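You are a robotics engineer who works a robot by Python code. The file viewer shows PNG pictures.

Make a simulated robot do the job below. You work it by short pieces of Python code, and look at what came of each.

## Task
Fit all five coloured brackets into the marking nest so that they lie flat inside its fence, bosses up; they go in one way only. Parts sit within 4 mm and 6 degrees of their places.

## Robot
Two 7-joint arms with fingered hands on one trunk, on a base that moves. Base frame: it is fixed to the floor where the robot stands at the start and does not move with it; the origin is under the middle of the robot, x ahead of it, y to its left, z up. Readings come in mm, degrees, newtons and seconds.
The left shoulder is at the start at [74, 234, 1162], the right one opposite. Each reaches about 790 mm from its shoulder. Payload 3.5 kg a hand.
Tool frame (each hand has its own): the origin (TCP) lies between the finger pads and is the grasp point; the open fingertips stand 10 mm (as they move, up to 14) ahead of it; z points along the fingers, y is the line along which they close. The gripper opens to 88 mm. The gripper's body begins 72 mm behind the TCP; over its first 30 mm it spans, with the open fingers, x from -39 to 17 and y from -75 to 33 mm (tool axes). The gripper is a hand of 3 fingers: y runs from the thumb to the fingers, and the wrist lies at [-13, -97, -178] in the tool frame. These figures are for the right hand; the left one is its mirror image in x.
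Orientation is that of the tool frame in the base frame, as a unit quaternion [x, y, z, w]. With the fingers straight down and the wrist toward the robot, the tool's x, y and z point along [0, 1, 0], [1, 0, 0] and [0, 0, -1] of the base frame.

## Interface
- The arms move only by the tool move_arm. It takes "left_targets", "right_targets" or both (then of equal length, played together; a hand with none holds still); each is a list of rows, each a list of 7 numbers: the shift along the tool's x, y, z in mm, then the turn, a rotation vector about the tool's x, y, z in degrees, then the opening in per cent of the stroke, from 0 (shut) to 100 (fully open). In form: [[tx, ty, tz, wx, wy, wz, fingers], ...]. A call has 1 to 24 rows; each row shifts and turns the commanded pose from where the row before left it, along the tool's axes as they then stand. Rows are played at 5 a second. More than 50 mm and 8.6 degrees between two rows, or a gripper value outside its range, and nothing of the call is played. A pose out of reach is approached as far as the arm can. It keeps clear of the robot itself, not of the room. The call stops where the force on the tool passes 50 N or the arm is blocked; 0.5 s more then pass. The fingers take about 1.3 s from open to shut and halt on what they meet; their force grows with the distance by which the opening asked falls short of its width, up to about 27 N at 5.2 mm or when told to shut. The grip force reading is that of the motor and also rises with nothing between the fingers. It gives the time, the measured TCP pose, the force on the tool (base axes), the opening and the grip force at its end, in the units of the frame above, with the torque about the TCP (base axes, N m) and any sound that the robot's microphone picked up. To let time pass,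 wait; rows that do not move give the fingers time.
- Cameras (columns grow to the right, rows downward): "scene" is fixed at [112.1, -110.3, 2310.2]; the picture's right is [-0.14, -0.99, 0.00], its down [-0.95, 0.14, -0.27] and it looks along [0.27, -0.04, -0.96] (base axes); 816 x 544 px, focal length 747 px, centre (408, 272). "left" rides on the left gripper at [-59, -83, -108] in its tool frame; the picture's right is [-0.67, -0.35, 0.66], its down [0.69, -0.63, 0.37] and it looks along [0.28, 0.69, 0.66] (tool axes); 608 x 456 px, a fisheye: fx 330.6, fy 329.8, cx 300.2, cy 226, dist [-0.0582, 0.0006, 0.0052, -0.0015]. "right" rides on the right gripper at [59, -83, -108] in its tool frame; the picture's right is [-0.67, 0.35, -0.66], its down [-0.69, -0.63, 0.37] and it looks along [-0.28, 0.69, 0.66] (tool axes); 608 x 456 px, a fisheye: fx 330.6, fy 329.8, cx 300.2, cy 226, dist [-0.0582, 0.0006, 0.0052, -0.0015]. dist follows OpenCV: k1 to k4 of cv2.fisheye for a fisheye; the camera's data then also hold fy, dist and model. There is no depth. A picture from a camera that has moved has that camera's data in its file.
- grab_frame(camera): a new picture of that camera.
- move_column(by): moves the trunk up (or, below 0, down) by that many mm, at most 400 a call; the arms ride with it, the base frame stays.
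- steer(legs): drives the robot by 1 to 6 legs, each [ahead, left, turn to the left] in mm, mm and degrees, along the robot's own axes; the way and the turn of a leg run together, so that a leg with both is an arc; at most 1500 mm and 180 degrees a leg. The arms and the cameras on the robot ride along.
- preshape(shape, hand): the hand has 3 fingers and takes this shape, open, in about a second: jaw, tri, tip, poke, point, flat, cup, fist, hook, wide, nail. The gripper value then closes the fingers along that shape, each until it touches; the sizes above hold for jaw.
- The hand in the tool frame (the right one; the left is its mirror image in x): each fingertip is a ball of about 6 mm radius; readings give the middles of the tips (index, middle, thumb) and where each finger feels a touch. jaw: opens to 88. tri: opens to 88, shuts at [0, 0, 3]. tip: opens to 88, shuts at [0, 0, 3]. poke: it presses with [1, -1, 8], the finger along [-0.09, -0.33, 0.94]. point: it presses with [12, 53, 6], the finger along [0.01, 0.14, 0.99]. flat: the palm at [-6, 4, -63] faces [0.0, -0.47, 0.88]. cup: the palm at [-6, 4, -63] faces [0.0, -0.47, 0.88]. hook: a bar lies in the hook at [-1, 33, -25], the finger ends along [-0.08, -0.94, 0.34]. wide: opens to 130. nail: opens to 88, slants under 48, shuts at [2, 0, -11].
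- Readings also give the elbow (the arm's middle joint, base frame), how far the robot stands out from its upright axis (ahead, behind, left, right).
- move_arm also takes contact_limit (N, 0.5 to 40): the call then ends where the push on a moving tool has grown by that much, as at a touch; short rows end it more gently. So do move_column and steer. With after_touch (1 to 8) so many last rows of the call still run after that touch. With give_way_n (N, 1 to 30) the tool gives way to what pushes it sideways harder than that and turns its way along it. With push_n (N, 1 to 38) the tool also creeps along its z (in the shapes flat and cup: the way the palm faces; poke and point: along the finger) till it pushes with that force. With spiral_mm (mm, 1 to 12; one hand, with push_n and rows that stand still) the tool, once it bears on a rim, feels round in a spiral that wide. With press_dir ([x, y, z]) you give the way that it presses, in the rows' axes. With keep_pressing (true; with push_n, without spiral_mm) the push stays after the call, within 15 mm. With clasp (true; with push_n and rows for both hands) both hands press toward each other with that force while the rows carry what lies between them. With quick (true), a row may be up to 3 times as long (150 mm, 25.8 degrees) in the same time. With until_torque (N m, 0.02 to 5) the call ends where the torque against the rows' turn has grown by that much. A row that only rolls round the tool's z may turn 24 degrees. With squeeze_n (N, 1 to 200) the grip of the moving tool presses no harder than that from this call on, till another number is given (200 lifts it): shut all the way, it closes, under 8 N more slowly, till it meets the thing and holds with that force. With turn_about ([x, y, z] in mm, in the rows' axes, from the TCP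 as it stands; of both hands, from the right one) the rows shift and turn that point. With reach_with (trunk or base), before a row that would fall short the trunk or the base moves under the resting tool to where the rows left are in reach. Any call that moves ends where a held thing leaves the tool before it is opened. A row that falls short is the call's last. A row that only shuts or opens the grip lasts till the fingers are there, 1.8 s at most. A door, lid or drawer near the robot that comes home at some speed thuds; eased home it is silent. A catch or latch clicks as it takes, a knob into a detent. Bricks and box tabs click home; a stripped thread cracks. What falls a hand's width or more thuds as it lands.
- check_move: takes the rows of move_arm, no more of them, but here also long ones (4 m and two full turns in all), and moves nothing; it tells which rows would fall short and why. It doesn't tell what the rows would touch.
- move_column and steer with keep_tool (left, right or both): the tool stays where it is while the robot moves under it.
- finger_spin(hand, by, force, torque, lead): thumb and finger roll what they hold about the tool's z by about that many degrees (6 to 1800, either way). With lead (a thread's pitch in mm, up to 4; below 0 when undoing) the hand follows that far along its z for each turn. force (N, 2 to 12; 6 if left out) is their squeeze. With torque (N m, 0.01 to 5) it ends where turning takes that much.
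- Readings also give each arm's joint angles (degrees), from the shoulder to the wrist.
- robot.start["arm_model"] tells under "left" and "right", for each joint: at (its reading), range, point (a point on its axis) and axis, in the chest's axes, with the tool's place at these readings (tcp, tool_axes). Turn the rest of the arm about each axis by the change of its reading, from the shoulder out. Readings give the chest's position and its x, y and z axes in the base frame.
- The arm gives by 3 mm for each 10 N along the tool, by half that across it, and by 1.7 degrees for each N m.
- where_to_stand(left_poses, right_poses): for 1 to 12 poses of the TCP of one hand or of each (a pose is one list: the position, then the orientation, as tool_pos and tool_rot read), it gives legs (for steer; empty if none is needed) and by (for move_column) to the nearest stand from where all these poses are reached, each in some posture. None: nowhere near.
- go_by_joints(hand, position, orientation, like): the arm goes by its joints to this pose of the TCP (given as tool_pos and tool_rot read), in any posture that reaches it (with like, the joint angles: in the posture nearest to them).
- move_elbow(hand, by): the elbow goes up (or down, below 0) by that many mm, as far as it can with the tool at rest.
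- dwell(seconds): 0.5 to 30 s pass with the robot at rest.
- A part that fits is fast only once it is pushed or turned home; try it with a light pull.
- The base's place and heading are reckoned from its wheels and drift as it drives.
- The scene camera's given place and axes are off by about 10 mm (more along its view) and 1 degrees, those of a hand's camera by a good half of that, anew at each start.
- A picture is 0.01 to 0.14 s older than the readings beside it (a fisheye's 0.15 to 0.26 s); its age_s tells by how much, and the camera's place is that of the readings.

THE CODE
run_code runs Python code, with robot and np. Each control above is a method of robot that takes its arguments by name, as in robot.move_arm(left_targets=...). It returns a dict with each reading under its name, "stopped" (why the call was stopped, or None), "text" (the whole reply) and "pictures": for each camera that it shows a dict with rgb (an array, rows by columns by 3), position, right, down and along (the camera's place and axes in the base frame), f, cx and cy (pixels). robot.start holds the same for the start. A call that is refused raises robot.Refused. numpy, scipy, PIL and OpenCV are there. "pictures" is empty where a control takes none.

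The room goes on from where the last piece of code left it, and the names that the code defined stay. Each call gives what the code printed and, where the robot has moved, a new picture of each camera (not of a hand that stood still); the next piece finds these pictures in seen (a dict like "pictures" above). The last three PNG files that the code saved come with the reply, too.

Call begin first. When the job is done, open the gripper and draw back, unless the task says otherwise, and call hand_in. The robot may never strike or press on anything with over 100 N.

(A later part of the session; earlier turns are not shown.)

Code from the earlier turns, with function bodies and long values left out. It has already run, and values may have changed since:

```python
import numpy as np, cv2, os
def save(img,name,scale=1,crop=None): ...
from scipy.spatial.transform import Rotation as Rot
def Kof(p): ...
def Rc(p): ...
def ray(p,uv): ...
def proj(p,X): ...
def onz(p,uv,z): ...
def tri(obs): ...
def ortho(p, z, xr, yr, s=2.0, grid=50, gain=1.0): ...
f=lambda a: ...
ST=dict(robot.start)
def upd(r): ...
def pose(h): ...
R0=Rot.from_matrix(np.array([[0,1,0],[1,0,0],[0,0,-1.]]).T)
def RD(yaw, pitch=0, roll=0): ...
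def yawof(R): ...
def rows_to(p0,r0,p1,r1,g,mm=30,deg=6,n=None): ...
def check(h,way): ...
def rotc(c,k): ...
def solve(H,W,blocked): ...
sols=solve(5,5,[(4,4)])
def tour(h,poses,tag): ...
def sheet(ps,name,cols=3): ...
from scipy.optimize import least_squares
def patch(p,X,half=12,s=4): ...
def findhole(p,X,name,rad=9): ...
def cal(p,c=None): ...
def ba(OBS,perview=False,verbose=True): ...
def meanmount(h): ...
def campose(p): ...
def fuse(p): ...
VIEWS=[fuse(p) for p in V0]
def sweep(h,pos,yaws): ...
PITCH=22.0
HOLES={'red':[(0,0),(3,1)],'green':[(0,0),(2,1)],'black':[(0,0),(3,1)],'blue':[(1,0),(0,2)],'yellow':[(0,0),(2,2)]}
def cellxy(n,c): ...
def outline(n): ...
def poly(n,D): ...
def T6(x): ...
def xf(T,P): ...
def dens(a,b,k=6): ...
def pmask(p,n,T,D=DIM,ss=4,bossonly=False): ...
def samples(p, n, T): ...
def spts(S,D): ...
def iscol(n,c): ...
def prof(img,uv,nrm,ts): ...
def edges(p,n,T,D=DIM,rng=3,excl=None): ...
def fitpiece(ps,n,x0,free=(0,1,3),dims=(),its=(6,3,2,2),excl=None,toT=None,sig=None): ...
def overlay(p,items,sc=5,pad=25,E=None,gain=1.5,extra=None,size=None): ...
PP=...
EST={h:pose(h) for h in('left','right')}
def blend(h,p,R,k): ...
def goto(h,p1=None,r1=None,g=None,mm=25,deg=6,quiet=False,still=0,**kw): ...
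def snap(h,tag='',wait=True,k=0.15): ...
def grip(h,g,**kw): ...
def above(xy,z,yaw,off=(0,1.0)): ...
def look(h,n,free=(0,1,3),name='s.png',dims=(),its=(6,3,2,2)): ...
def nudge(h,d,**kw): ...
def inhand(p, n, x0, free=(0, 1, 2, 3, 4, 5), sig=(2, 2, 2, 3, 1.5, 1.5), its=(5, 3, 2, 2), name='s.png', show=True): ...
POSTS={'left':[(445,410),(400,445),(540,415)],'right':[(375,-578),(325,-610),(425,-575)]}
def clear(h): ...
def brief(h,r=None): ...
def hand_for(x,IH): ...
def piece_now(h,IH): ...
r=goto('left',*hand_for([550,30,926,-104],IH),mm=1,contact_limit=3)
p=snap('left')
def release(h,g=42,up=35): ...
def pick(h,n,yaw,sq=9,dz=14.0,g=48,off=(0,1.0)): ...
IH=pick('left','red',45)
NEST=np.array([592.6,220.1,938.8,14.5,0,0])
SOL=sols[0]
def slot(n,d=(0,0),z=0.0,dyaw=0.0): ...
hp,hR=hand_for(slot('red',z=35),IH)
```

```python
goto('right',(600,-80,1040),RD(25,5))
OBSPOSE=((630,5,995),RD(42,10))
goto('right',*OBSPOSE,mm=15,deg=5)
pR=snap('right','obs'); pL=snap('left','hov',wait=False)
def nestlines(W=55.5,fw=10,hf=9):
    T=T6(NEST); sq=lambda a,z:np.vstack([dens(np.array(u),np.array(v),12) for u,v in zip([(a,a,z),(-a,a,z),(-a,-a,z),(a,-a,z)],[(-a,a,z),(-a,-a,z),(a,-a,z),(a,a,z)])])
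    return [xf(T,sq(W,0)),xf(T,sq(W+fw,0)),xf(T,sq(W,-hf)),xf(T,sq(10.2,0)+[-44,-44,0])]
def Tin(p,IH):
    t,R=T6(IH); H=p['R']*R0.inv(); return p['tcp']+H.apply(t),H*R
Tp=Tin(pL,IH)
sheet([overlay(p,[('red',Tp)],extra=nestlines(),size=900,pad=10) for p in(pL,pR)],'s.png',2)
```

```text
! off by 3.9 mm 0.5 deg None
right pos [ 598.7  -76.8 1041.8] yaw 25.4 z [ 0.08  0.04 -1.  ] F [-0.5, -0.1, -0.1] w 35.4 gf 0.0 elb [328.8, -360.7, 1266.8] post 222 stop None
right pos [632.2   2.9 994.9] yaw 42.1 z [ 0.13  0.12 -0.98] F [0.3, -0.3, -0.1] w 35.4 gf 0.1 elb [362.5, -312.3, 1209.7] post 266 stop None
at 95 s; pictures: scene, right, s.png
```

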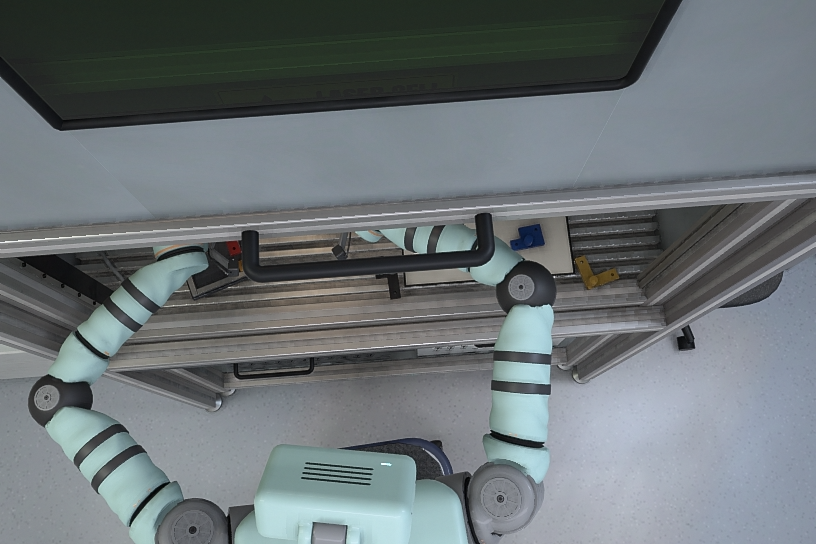

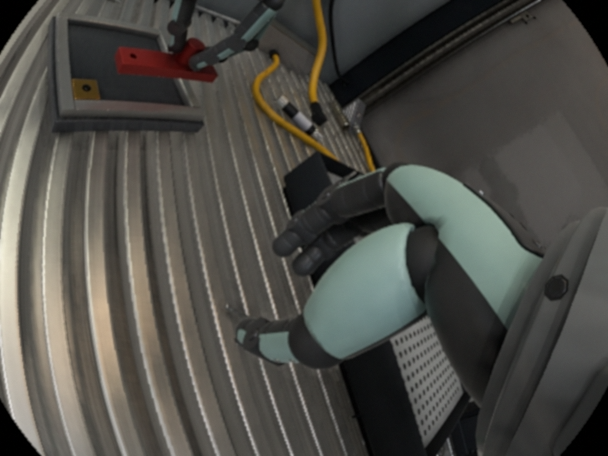

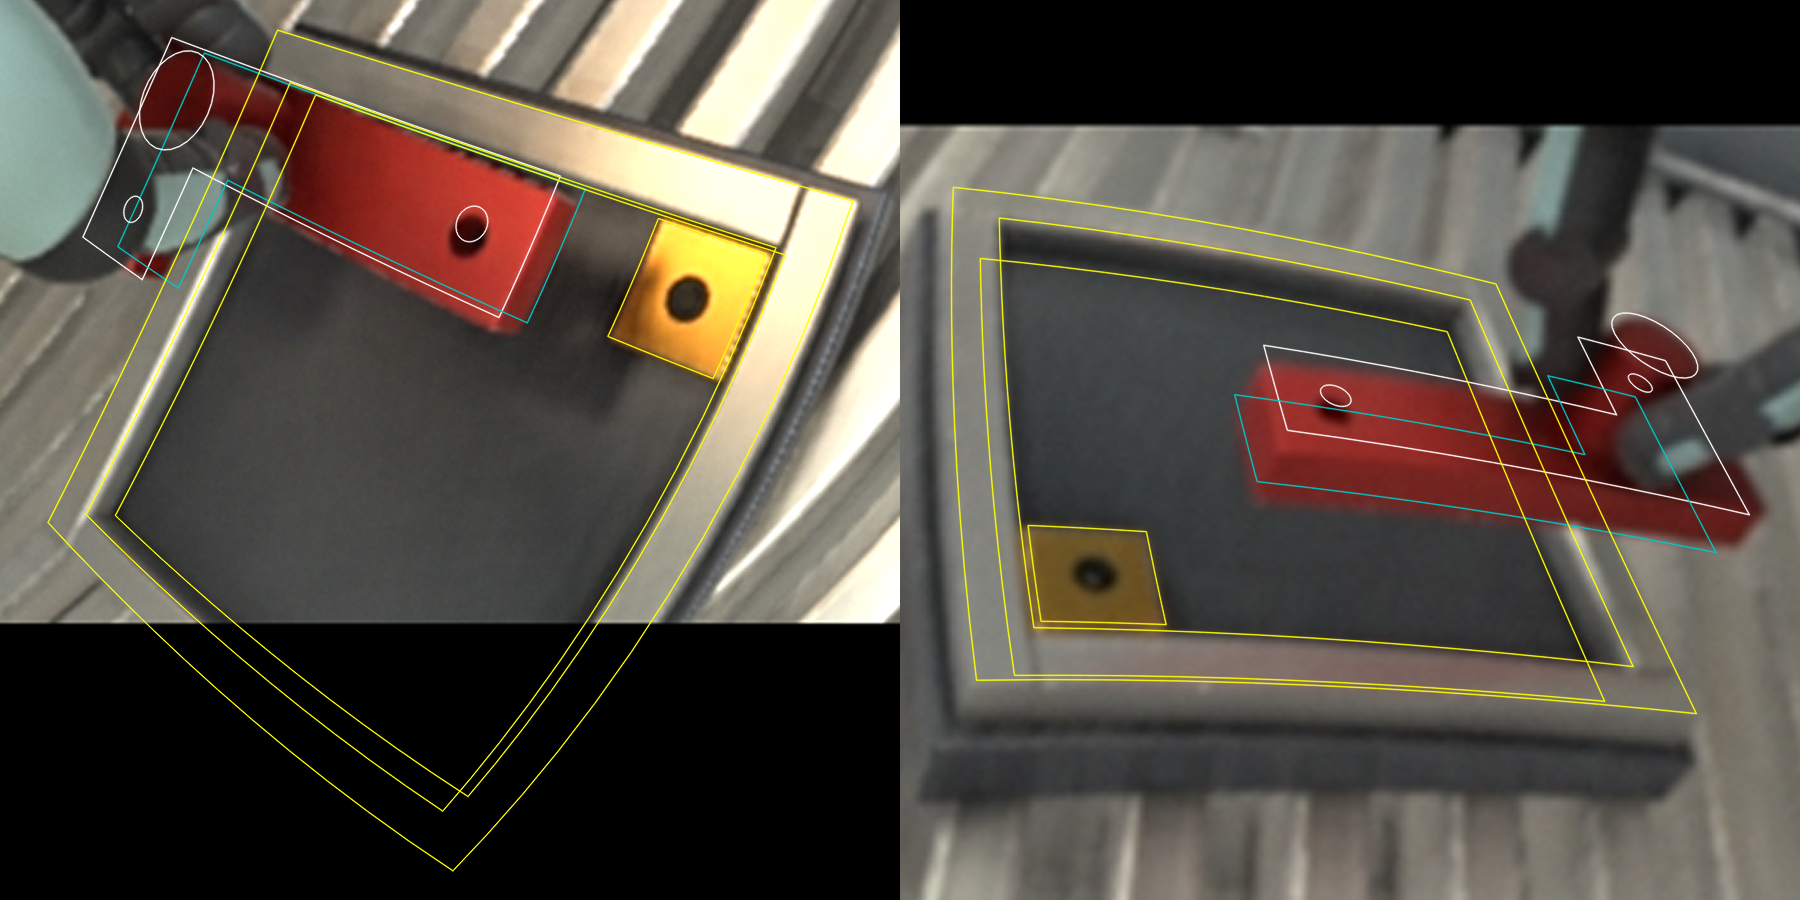

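```python
ND=dict(W=55.5,fw=10.0,hf=8.0,o=10.2,oz=0.0)
def nsamples(p):
    T=T6(NEST); cam=T[1].inv().apply(p['position']-T[0]); S=[]; Z=np.array([0,0,1.]); O=np.zeros(3)
    # base, W, fw, hf, o, oz, tangent, normal(from dark to light side)
    for k in range(4):
        nr=Rot.from_euler('z',90*k,degrees=True).apply([1,0,0]).round(); d=np.array([-nr[1],nr[0],0])
        hidden=cam@nr>ND['W']+3; steep=abs(cam@nr-ND['W'])<25
        for s_ in np.arange(-50,50.1,2):
            q=d*s_+nr*55.5
            if q[0]<-30 and q[1]<-30: continue
            if hidden or (steep and cam@nr>ND['W']-8): S.append((d*s_,nr,O,O,O,O,d,nr))
        oc=np.array([-44,-44,0.])
        for s_ in np.arange(-7,7.1,1.):
            if k<2 and (cam-oc)@nr<10: S.append((oc+d*s_,O,O,O,nr,Z,d,-nr))
    return np.array(S)
def npts(S,D): return S[:,0]+S[:,1]*D['W']+S[:,2]*D['fw']+S[:,3]*D['hf']+S[:,4]*D['o']+S[:,5]*D['oz']
def nedges(p,rng=2.5):
    T=T6(NEST); S=nsamples(p); X=npts(S,ND); uv=proj(p,xf(T,X)); tg=proj(p,xf(T,X+S[:,6]*.5))-uv
    nr=np.c_[tg[:,1],-tg[:,0]]; nr/=np.linalg.norm(nr,axis=1)[:,None]; o=proj(p,xf(T,X+S[:,7]*.5))-uv; nr*=np.sign((o*nr).sum(1))[:,None]
    ok=(uv[:,0]>6)&(uv[:,0]<601)&(uv[:,1]>6)&(uv[:,1]<449)
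    ts=np.arange(-rng-3,rng+3.01,.25); Pr=prof(p['rgb'],uv,nr,ts); V=Pr[...,0]*.6+Pr[...,1]*.4
    g=V[:,15:len(ts)-9]-V[:,9:len(ts)-15]; k=g.argmax(1); off=np.zeros(len(k))
    for i in range(len(k)):
        j=k[i]+12; a,b=V[i,j-10:j-5].mean(),V[i,j+6:j+11].mean(); ca,cb=Pr[i,j-10:j-5].mean(0),Pr[i,j+6:j+11].mean(0)
        if b-a<14 or np.ptp(ca)>22 or k[i] in(0,g.shape[1]-1) or cb[1]>cb[0]*1.15: ok[i]=False; continue
        al=(b-V[i,j-7:j+8])/(b-a); off[i]=ts[j-7]-.125+np.clip(al,-.1,1.1).sum()*.25
    return S[ok],(uv+nr*off[:,None])[ok],nr[ok]
def shift(p,c):
    q=dict(p); M=Rc(p); q['position']=p['position']+c[:3]; q['right'],q['down'],q['along']=(Rot.from_rotvec(np.radians(c[3:])).as_matrix()@M).T
    if 'tcp' in p:
        dR=Rot.from_rotvec(np.radians(c[3:])); q['tcp']=q['position']+dR.apply(p['tcp']-p['position']); q['R']=dR*p['R']
    return q
def ohole(p):
    X=xf(T6(NEST),[-44,-44,ND['oz']])[0]; return findhole(p,X,'orange',rad=4)[0]
def fitnest(ps,dims=(),free=(),sg=(.5,.12)):
    global NEST
    C=np.zeros((len(ps),6)); free=list(free)
    for it in range(2):
        qs=[shift(p,c) for p,c in zip(ps,C)]; E=[nedges(q) for q in qs]; Hh=[ohole(q) for q in qs]
        def res(v):
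            x=NEST.copy(); x[free]=v[:len(free)]; D=dict(ND); D.update(zip(dims,v[len(free):])); Cc=v[len(free)+len(dims):].reshape(-1,6); r=[]
            for p,c,(S,uv,nr),h_ in zip(ps,Cc,E,Hh):
                q=shift(p,c)
                if len(S): r.append(((proj(q,xf(T6(x),npts(S,D)))-uv)*nr).sum(1)*.5)
                if h_ is not None: r.append((proj(q,xf(T6(x),[-44,-44,D['oz']]))[0]-h_)*1.5)
                r.append(c/np.repeat(sg,3)*.4)
            return np.concatenate(r)
        s=least_squares(res,np.r_[NEST[free],[ND[k] for k in dims],C.ravel()],loss='soft_l1',f_scale=.4)
        NEST[free]=s.x[:len(free)]; ND.update(zip(dims,[float(v) for v in s.x[len(free):]])); C=s.x[len(free)+len(dims):].reshape(-1,6)
    return [shift(p,c) for p,c in zip(ps,C)],C,E,np.median(abs(s.fun))
ps=[cal(VIEWS[i]) for i in(4,5,6,10,11,16,17)]+[pL,pR]
qs,C,E,mad=fitnest(ps,dims=('W','o','oz'),free=(0,1,2,3)); print(NEST,ND,mad,[len(e[0]) for e in E]); print(C)
qL,qR=qs[-2:]
IH=inhand(qL,'red',IH,its=(8,5,3,2,2),sig=(2,2,2,8,3,3))
def nestrel(n,x):
    s_=slot(n); d=T6(NEST)[1].inv().apply(x[:3]-s_[:3]); return np.r_[d,(x[3]-s_[3]+180)%360-180,x[4:6]]
def T2x(T):
    M=T[1].as_matrix(); best=least_squares(lambda v:(T6([0,0,0,*v])[1].inv()*T[1]).as_rotvec(),[np.degrees(np.arctan2(M[1,0],M[0,0])),0,0]); return np.r_[T[0],best.x]
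def T2ih(p,x):
    H=p['R']*R0.inv(); t,R=T6(x); return T2x((H.inv().apply(t-p['tcp']),H.inv()*R))
x,D,info=fitpiece([qL,qR],'red',T2x(Tin(qL,IH)),free=range(6),its=(5,3,2,2)); print(nestrel('red',x),T2ih(qL,x),info['n'],info['mad'])
sheet([overlay(p,[('red',T6(x))],extra=nestlines(ND['W'],10,8),size=900,pad=10,E=(None,np.vstack([e[1],e2[1]]))) for p,e,e2 in zip((qL,qR),info['E'],E[-2:])],'s.png',2)
```

```text
[592.67 220.29 938.66  14.3    0.     0.  ] {'W': 56.635802414664916, 'fw': 10.0, 'hf': 8.0, 'o': 9.864394820826995, 'oz': -0.0730878484075767} 0.047793292545810516 [41, 84, 43, 37, 52, 112, 111, 36, 112]
[[ 0.18  0.17  0.03  0.05 -0.05  0.01]
 [-0.16 -0.11  0.06 -0.07  0.02 -0.23]
 [-0.14 -0.23 -0.09 -0.06  0.05 -0.02]
 [ 0.24  0.02  0.05 -0.   -0.07  0.04]
 [-0.11  0.07 -0.08  0.02  0.06  0.01]
 [-0.05 -0.05 -0.03 -0.04  0.01  0.04]
 [ 0.01  0.1   0.17  0.05 -0.03  0.04]
 [ 0.17  0.02 -0.1  -0.   -0.01 -0.01]
 [-0.11  0.    0.01 -0.02  0.02  0.05]]
in hand red [   0.47    0.36  -13.64 -150.02   -3.36   -4.94] 113 0.26
[ 2.69  1.15 34.68 -1.27 -2.54  4.61] [   1.45    0.93  -14.12 -149.79   -3.39   -0.72] 225 0.23
at 95 s; pictures: s.png
```

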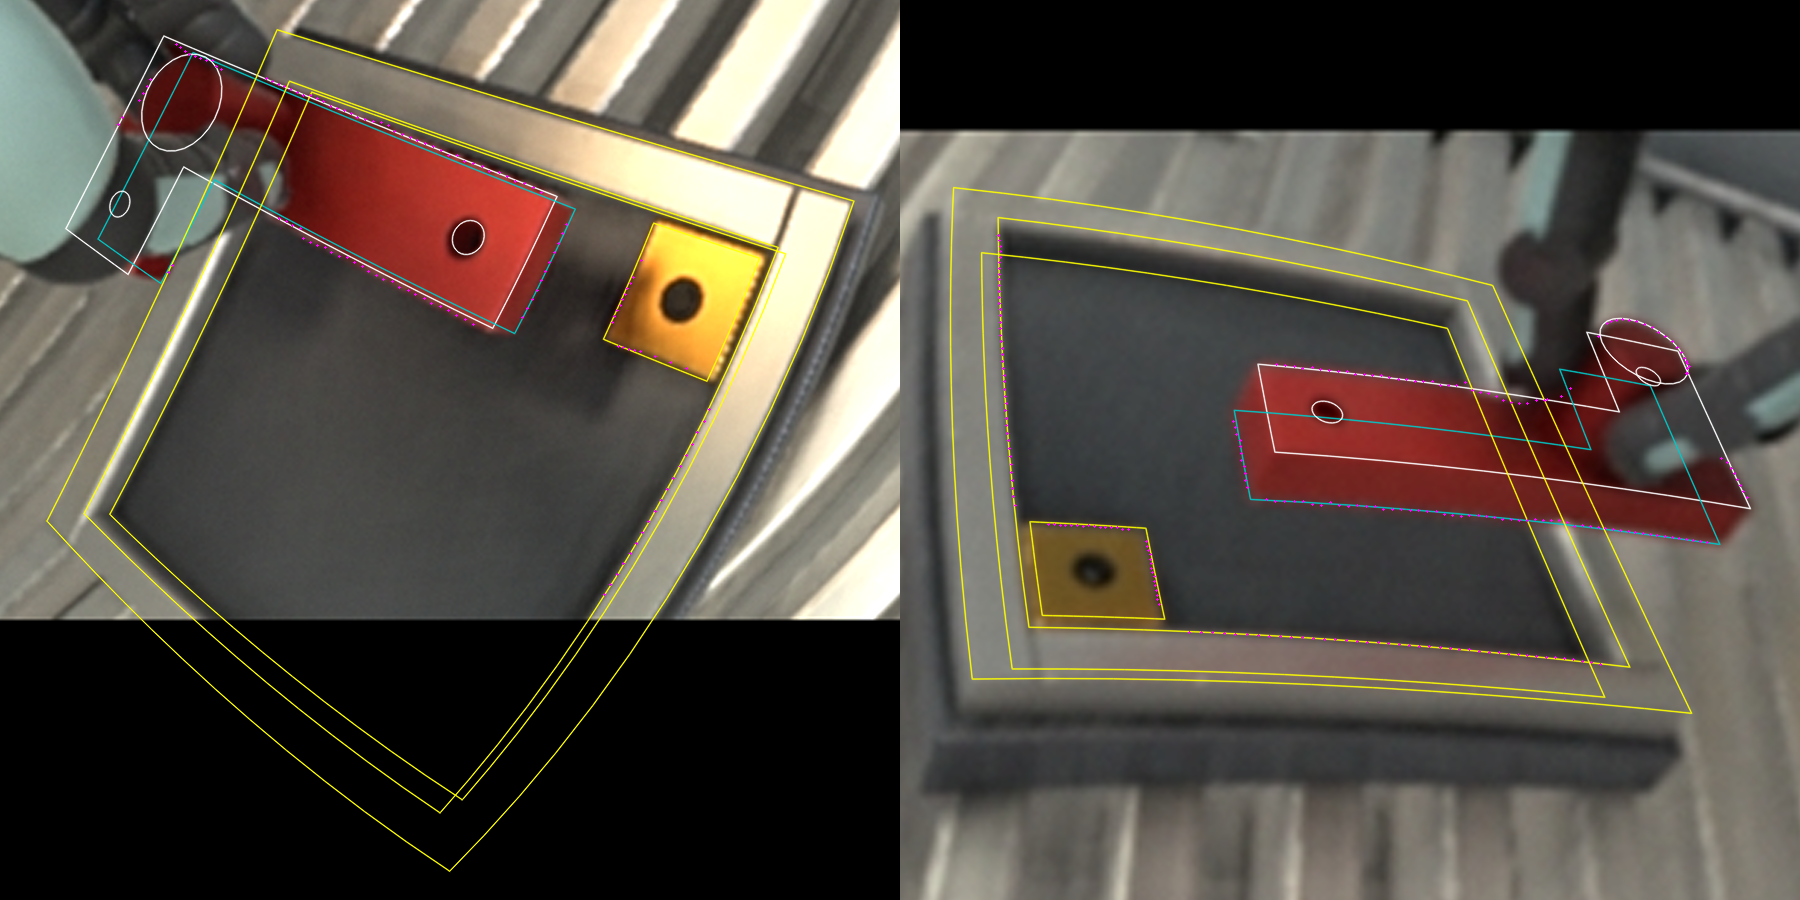

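```python
def measure(n,two=True,name='s.png',its=(5,3,2,2),others=()):
    global IH
    pL=snap('left',n); ps=[pL]+([snap('right','obs',wait=False)] if two else [])
    qs,C,E,mad=fitnest(ps)
    x0=T2x(Tin(qs[0],IH))
    x,D,info=fitpiece(qs,n,x0,free=range(6),its=its,sig=(2,2,2,3,2,2))
    IH=T2ih(qs[0],x); print('rel',nestrel(n,x),'IH',IH,info['n'],info['mad'],'camfix',C[:,:3].ravel())
    sheet([overlay(p,[(n,T6(x))],extra=nestlines(ND['W'],10,8)[::3],size=900,pad=10,E=(None,np.vstack([e[1],e2[1]]))) for p,e,e2 in zip(qs,info['E'],E)],name,len(qs))
    global LASTQ; LASTQ=qs
    return x
def correct(x,tg,h='left',ktilt=1.0,**kw):
    # move the hand so that the piece goes from measured pose x to tg
    tg=np.array(tg,float); tg[4:6]=x[4:6]+ktilt*(tg[4:6]-x[4:6])
    t0,R0_=T6(x); t1,R1=T6(tg); dR=R1*R0_.inv(); p,R=EST[h]
    return goto(h,t1+dR.apply(p-t0),dR*R,**kw)
IH=T2ih(qL,x)
correct(x,slot('red',z=13),mm=6,deg=2)
x=measure('red')
```

```text
left pos [621.8 182.2 965.4] yaw -15.7 z [ 0.03 -0.05 -1.  ] F [-0.5, 0.4, -0.4] w 9.8 gf 9.0 elb [310.0, 422.3, 1140.8] post 77 stop None
rel [-0.27 -1.61 12.98  0.49 -1.5  -1.33] IH [   1.56    1.03  -14.87 -149.44   -4.86   -2.  ] 242 0.39 camfix [ 0.34 -0.48  0.31 -0.05 -0.12 -0.  ]
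at 97 s; pictures: scene, left, s.png
```

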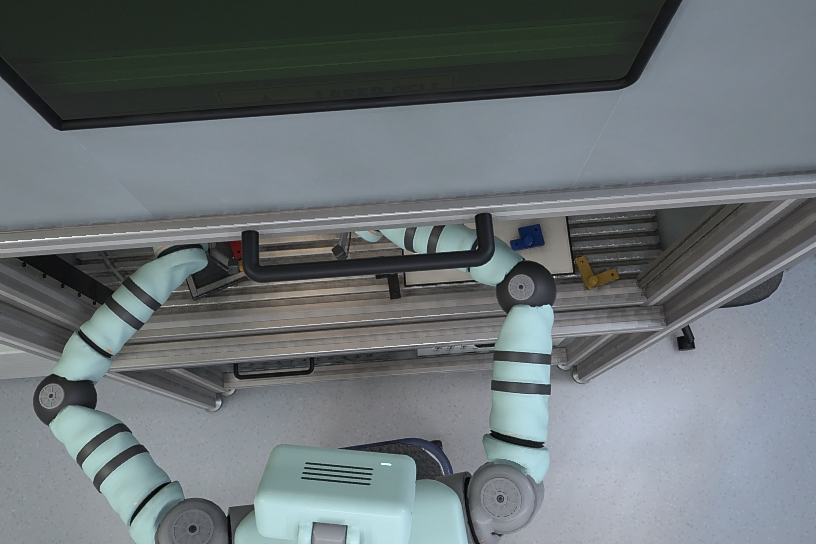

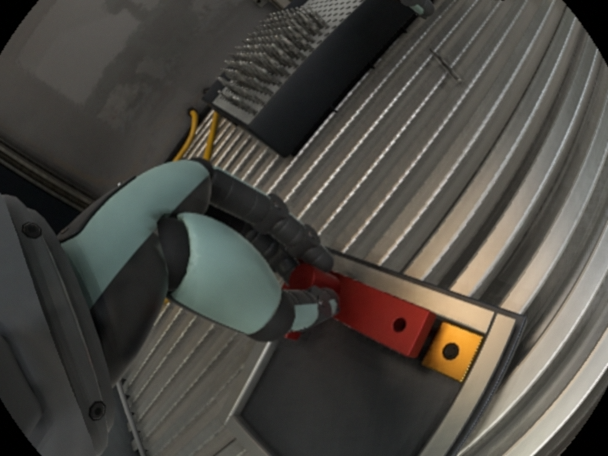

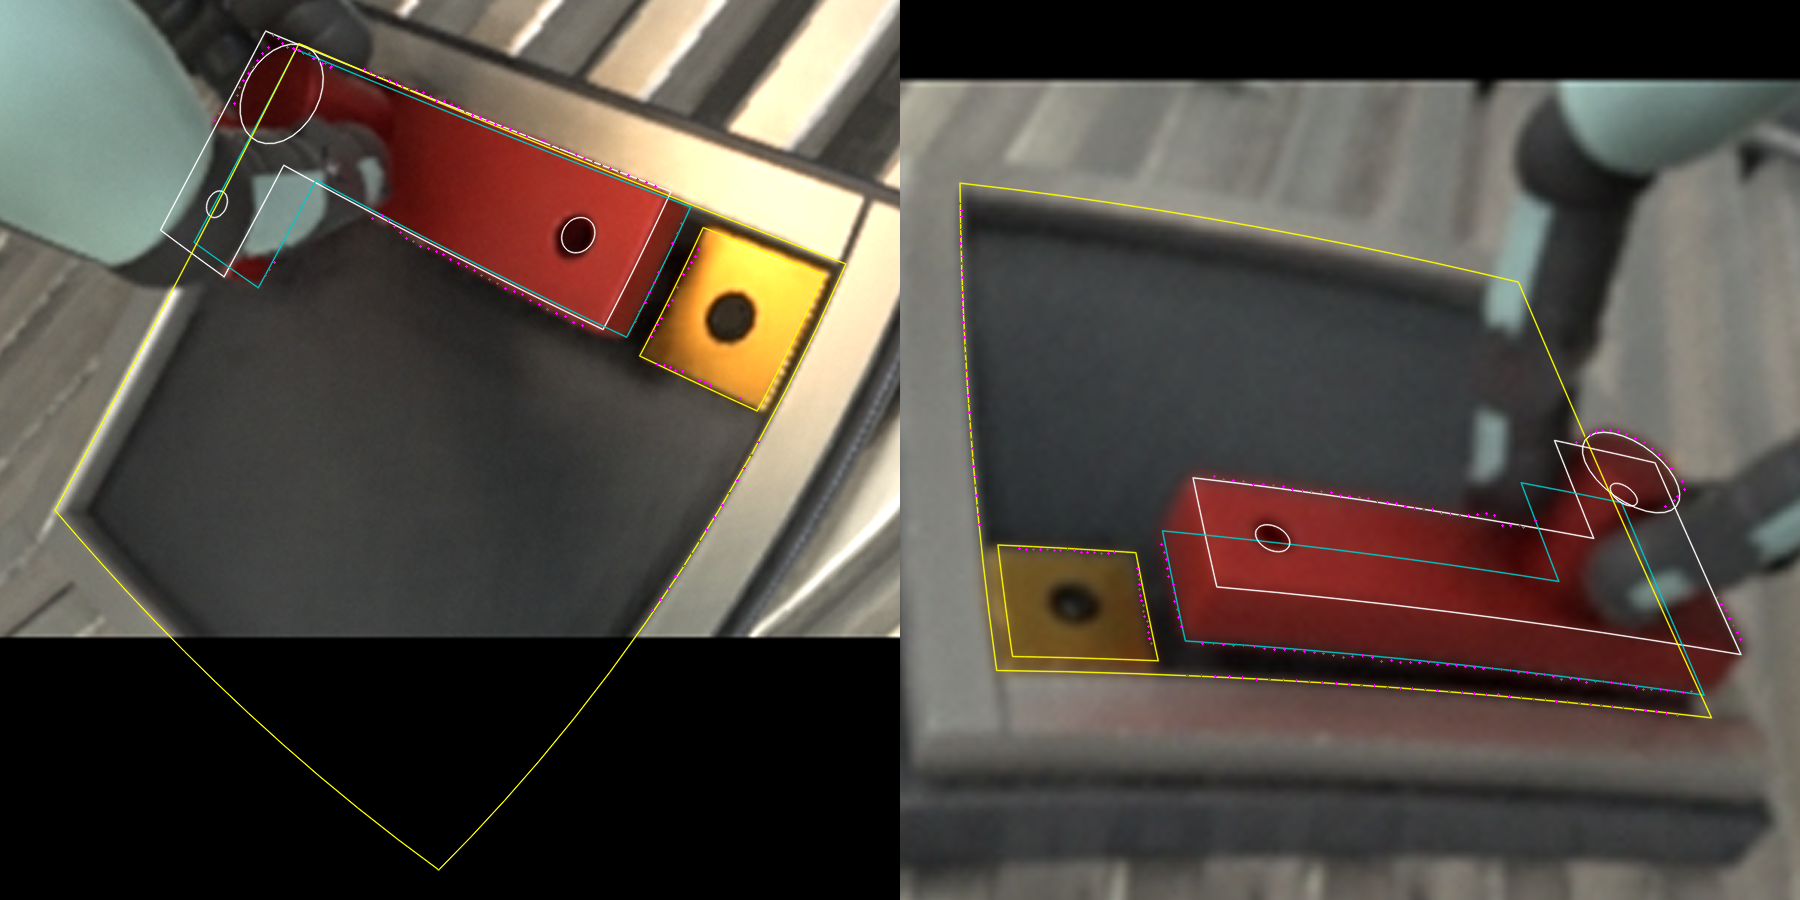

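```python
correct(x,slot('red',d=(0,0.4),z=12),ktilt=0.7,mm=2,deg=1)
x=measure('red',name='a.png')
def lower(dz,h='left',lim=3,mm=1.0):
    e0=EST[h]; r=goto(h,e0[0]-[0,0,dz],mm=mm,contact_limit=lim)
    if r['stopped']:
        EST[h]=(np.r_[e0[0][:2],EST[h][0][2]],e0[1])
    print('   went down %.1f'%(e0[0][2]-EST[h][0][2])); return r
e=nestrel('red',x)
if abs(e[0])<0.9 and -0.6<e[1]<1.5 and abs(e[3])<1:
    lower(16); x=measure('red')
```

```text
left pos [622.9 184.7 964.7] yaw -16.1 z [ 0.05 -0.07 -1.  ] F [-0.1, 0.9, -0.6] w 9.8 gf 9.1 elb [305.3, 426.3, 1141.2] post 76 stop None
rel [-0.32  0.31 11.32 -0.18 -1.16 -0.35] IH [   1.72    1.24  -15.83 -149.53   -5.61   -2.09] 244 0.41 camfix [ 0.05 -0.52 -0.02 -0.17 -0.06  0.05]
  ! off by 8.1 mm 0.1 deg stopped in row 12 (left hand): the force on the tool changed by as much as was asked; the commanded pose now lies on the row's line, as far along as the tool got
left pos [622.8 184.  956.9] yaw -16.2 z [ 0.05 -0.07 -1.  ] F [-1.0, 0.2, 1.4] w 8.8 gf 8.9 elb [303.7, 426.6, 1138.6] post 77 stop stopped in row 12 (left hand): the force on the tool changed by as much as was asked; the commanded pose now lies on the row's line, as far along as the tool got
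   went down 8.0
rel [ 0.46  1.13  2.2   1.14 -0.15 -0.31] IH [   1.6     1.41  -14.61 -148.21   -4.66   -1.92] 218 0.47 camfix [ 0.74 -0.37 -0.02 -0.14 -0.04 -0.02]
at 102 s; pictures: scene, left, a.png, s.png
```

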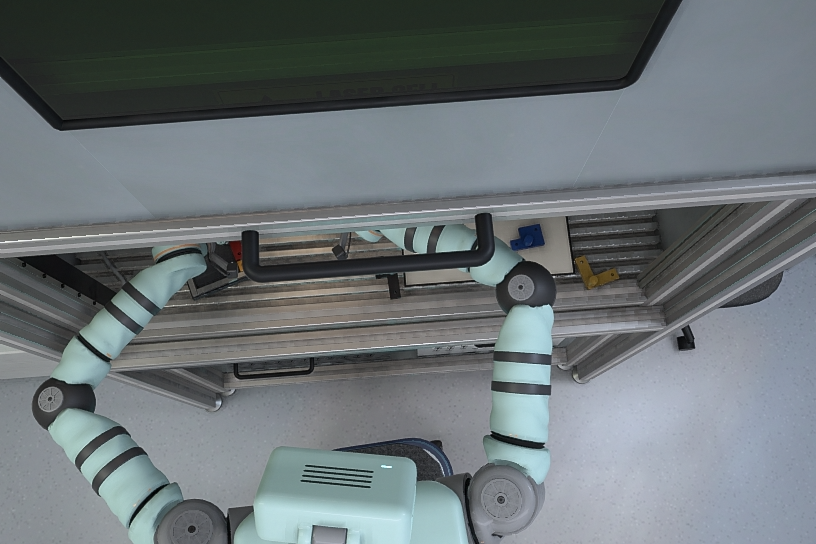

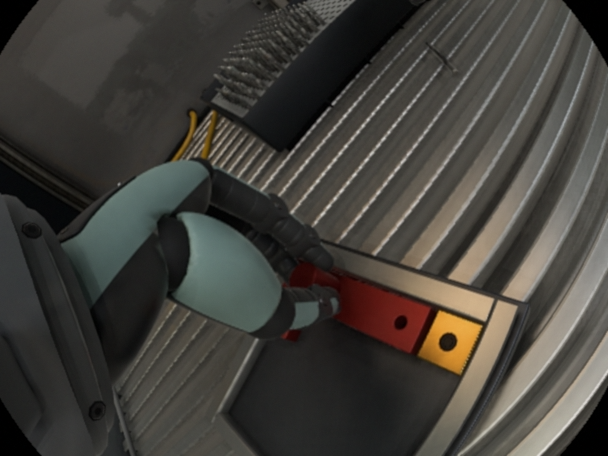

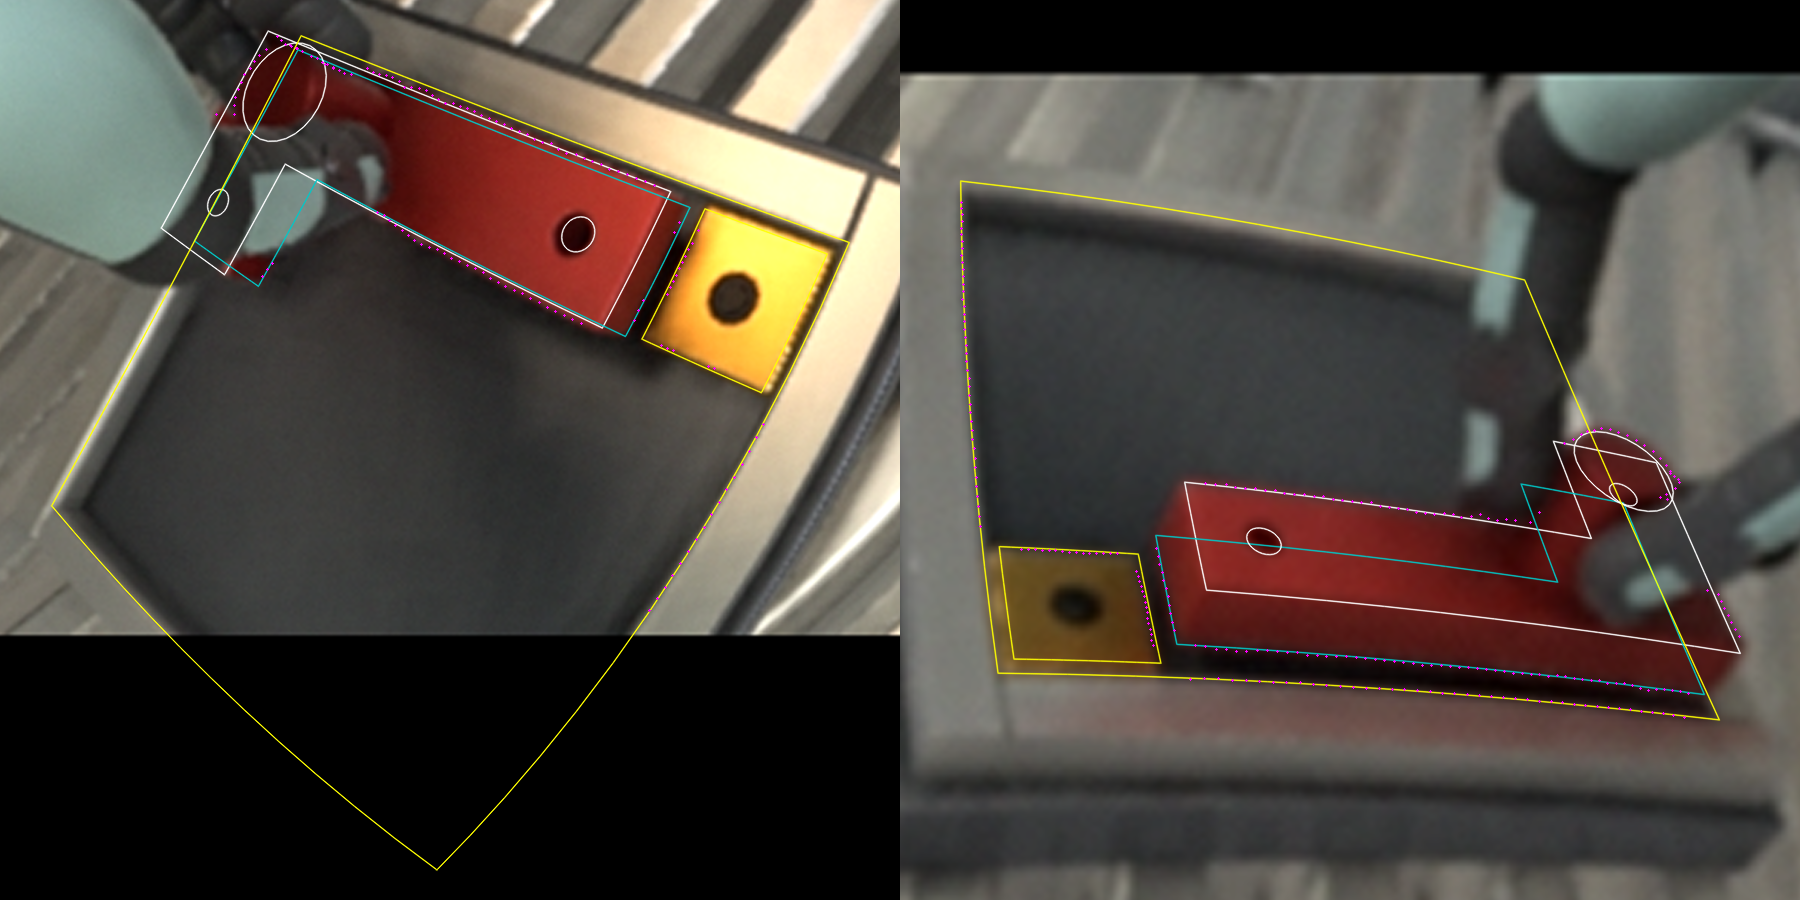

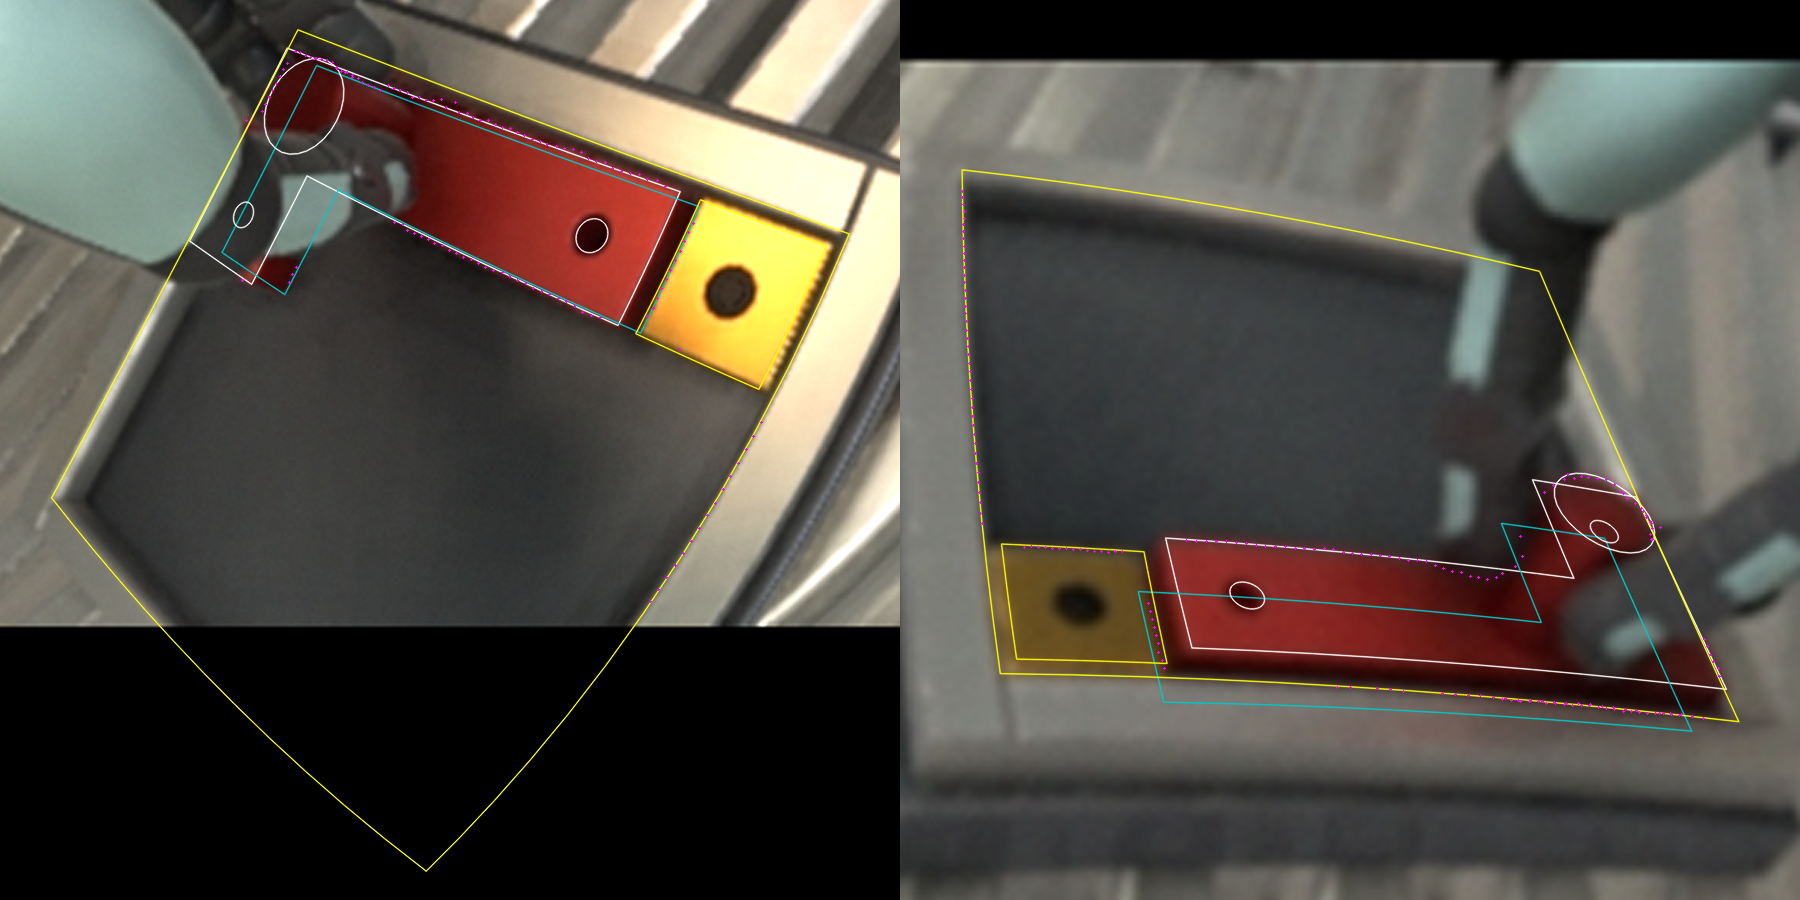

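```python
tg=slot('red',d=(0.5,-0.4),z=2.3); tg[4:6]=x[4:6]
correct(x,tg,mm=0.5,deg=0.4,contact_limit=3)
release('left',g=38,up=45)
pL=snap('left','placed'); pR=snap('right','obs',wait=False)
qs,C,E,mad=fitnest([pL,pR])
def topview(q,z=941,s=6,half=72,gain=1.6,grid=True):
    g=np.arange(half,-half,-1/s); A,B=np.meshgrid(g,g,indexing='ij'); T=T6(NEST)
    W=xf(T,np.stack([A,B,np.full_like(A,z-NEST[2])],-1)).reshape(A.shape+(3,)); uv=proj(q,W).astype(np.float32)
    im=np.clip(cv2.remap(np.ascontiguousarray(q['rgb']),uv[...,0],uv[...,1],cv2.INTER_CUBIC)*float(gain),0,255).astype(np.uint8)
    if grid:
        for a in np.arange(-55,56,22):
            for b in np.arange(-55,56,22): cv2.drawMarker(im,(int(round((half-b)*s)),int(round((half-a)*s))),(0,255,255),cv2.MARKER_CROSS,9,1)
        for a in np.arange(-44,45,22):
            for b in np.arange(-44,45,22): cv2.circle(im,(int(round((half-b)*s)),int(round((half-a)*s))),1,(255,255,255),-1)
    return im
sheet([topview(q) for q in qs],'s.png',2)
for hc in HOLES['red']:
    X=xf(T6(slot('red',z=2.3)),np.r_[cellxy('red',hc),0])[0]; o=[(q,findhole(q,X,'red',rad=4)[0]) for q in qs]
    if all(u[1] is not None for u in o): P,e=tri(o); print(hc,T6(NEST)[1].inv().apply(P-NEST[:3]),e)
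```

```text
left pos [621.7 183.5 955.5] yaw -17.6 z [ 0.04 -0.07 -1.  ] F [0.1, 0.8, 0.5] w 10.0 gf 9.0 elb [309.5, 425.4, 1140.9] post 74 stop None
left w 18.5 gf 0.0 tips [[-6.7, 15.1, 4.4], [7.0, 16.0, 3.1], [-0.8, -15.6, 2.1]] F [0.2, -0.3, 0.1] None {}
left w 31.7 gf 0.1 tips [[-7.1, 22.7, 4.5], [6.5, 22.7, 3.2], [1.1, -22.3, 2.0]] F [0.0, 0.4, -0.5] None {}
left pos [ 622.8  182.1 1000.7] yaw -17.5 z [ 0.04 -0.07 -1.  ] F [-0.7, -0.2, -0.2] w 32.1 gf 0.0 elb [308.4, 429.0, 1160.7] post 73 stop None
(0, 0) [-21.88 -43.04   2.28] [0.1, 0.1]
at 107 s; pictures: scene, left, s.png
```

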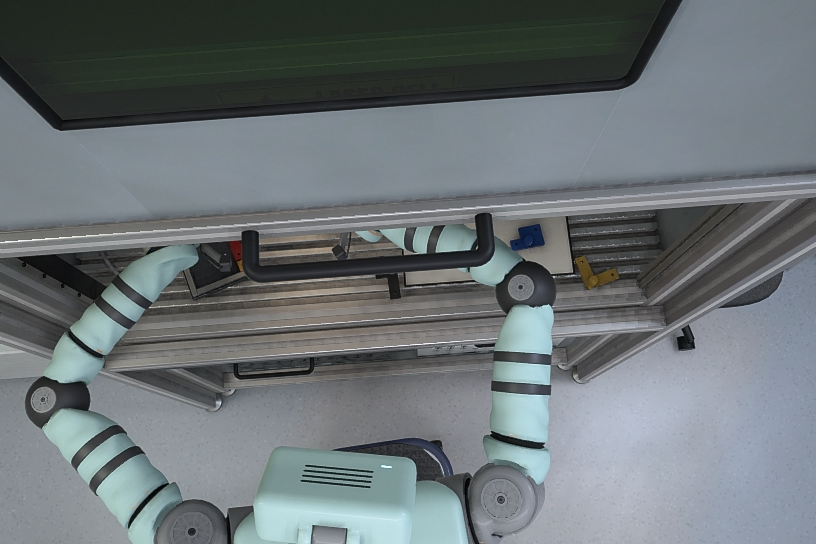

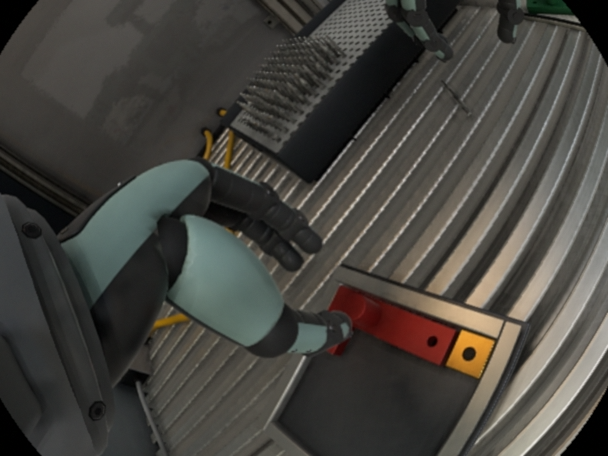

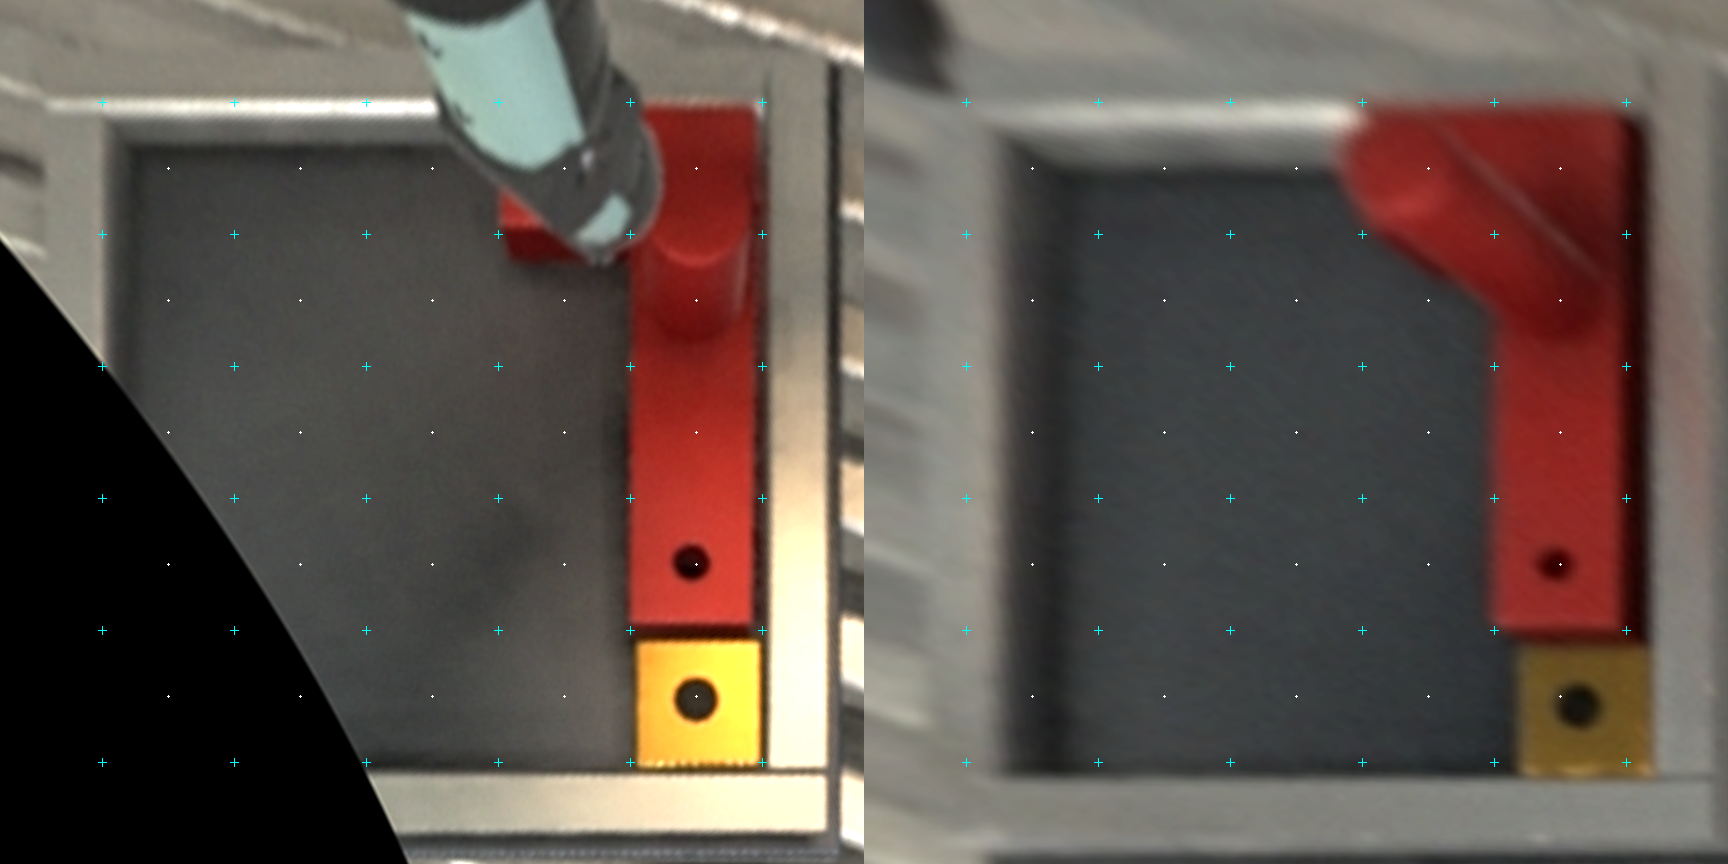

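```python
def N2W(x,y,z): return np.r_[xf(T6(NEST),[x,y,0])[0][:2],z]
def viewnest(name='s.png',two=True,pose_=None):
    goto('left',*(pose_ or (N2W(-12,28,1020),RD(14,-8))),mm=20,deg=5)
    ps=[snap('left','placed')]+([snap('right','obs',wait=False)] if two else [])
    qs,C,E,mad=fitnest(ps); sheet([topview(q) for q in qs],name,len(qs)); return qs
goto('left',N2W(-8,-12,990),RD(14.3),g=3)
goto('left',N2W(-8,-12,950),mm=8,contact_limit=3)
goto('left',N2W(-8,-12,942.8),mm=1.5,contact_limit=2.5); print(ST['left_fingertips'])
p=snap('left'); save(p['rgb'],'a.png',3,(200,180,520,420))
```

```text
left pos [588.2 206.6 989.3] yaw 14.3 z [ 0. -0. -1.] F [-0.2, 0.1, 0.0] w 3.8 gf 0.1 elb [309.5, 421.9, 1180.5] post 85 stop None
left pos [588.6 206.5 948.9] yaw 14.2 z [ 0. -0. -1.] F [0.2, -0.3, 0.4] w 4.2 gf 0.0 elb [311.7, 419.5, 1161.0] post 85 stop None
left pos [587.7 206.9 942. ] yaw 14.2 z [ 0. -0. -1.] F [-0.1, -0.1, -0.6] w 4.2 gf 0.1 elb [309.4, 422.8, 1156.3] post 85 stop None
[[-7.3, 7.5, 2.9], [7.5, 7.0, 3.1], [0.8, -7.9, 2.2]]
at 113 s; pictures: scene, left, a.png
```

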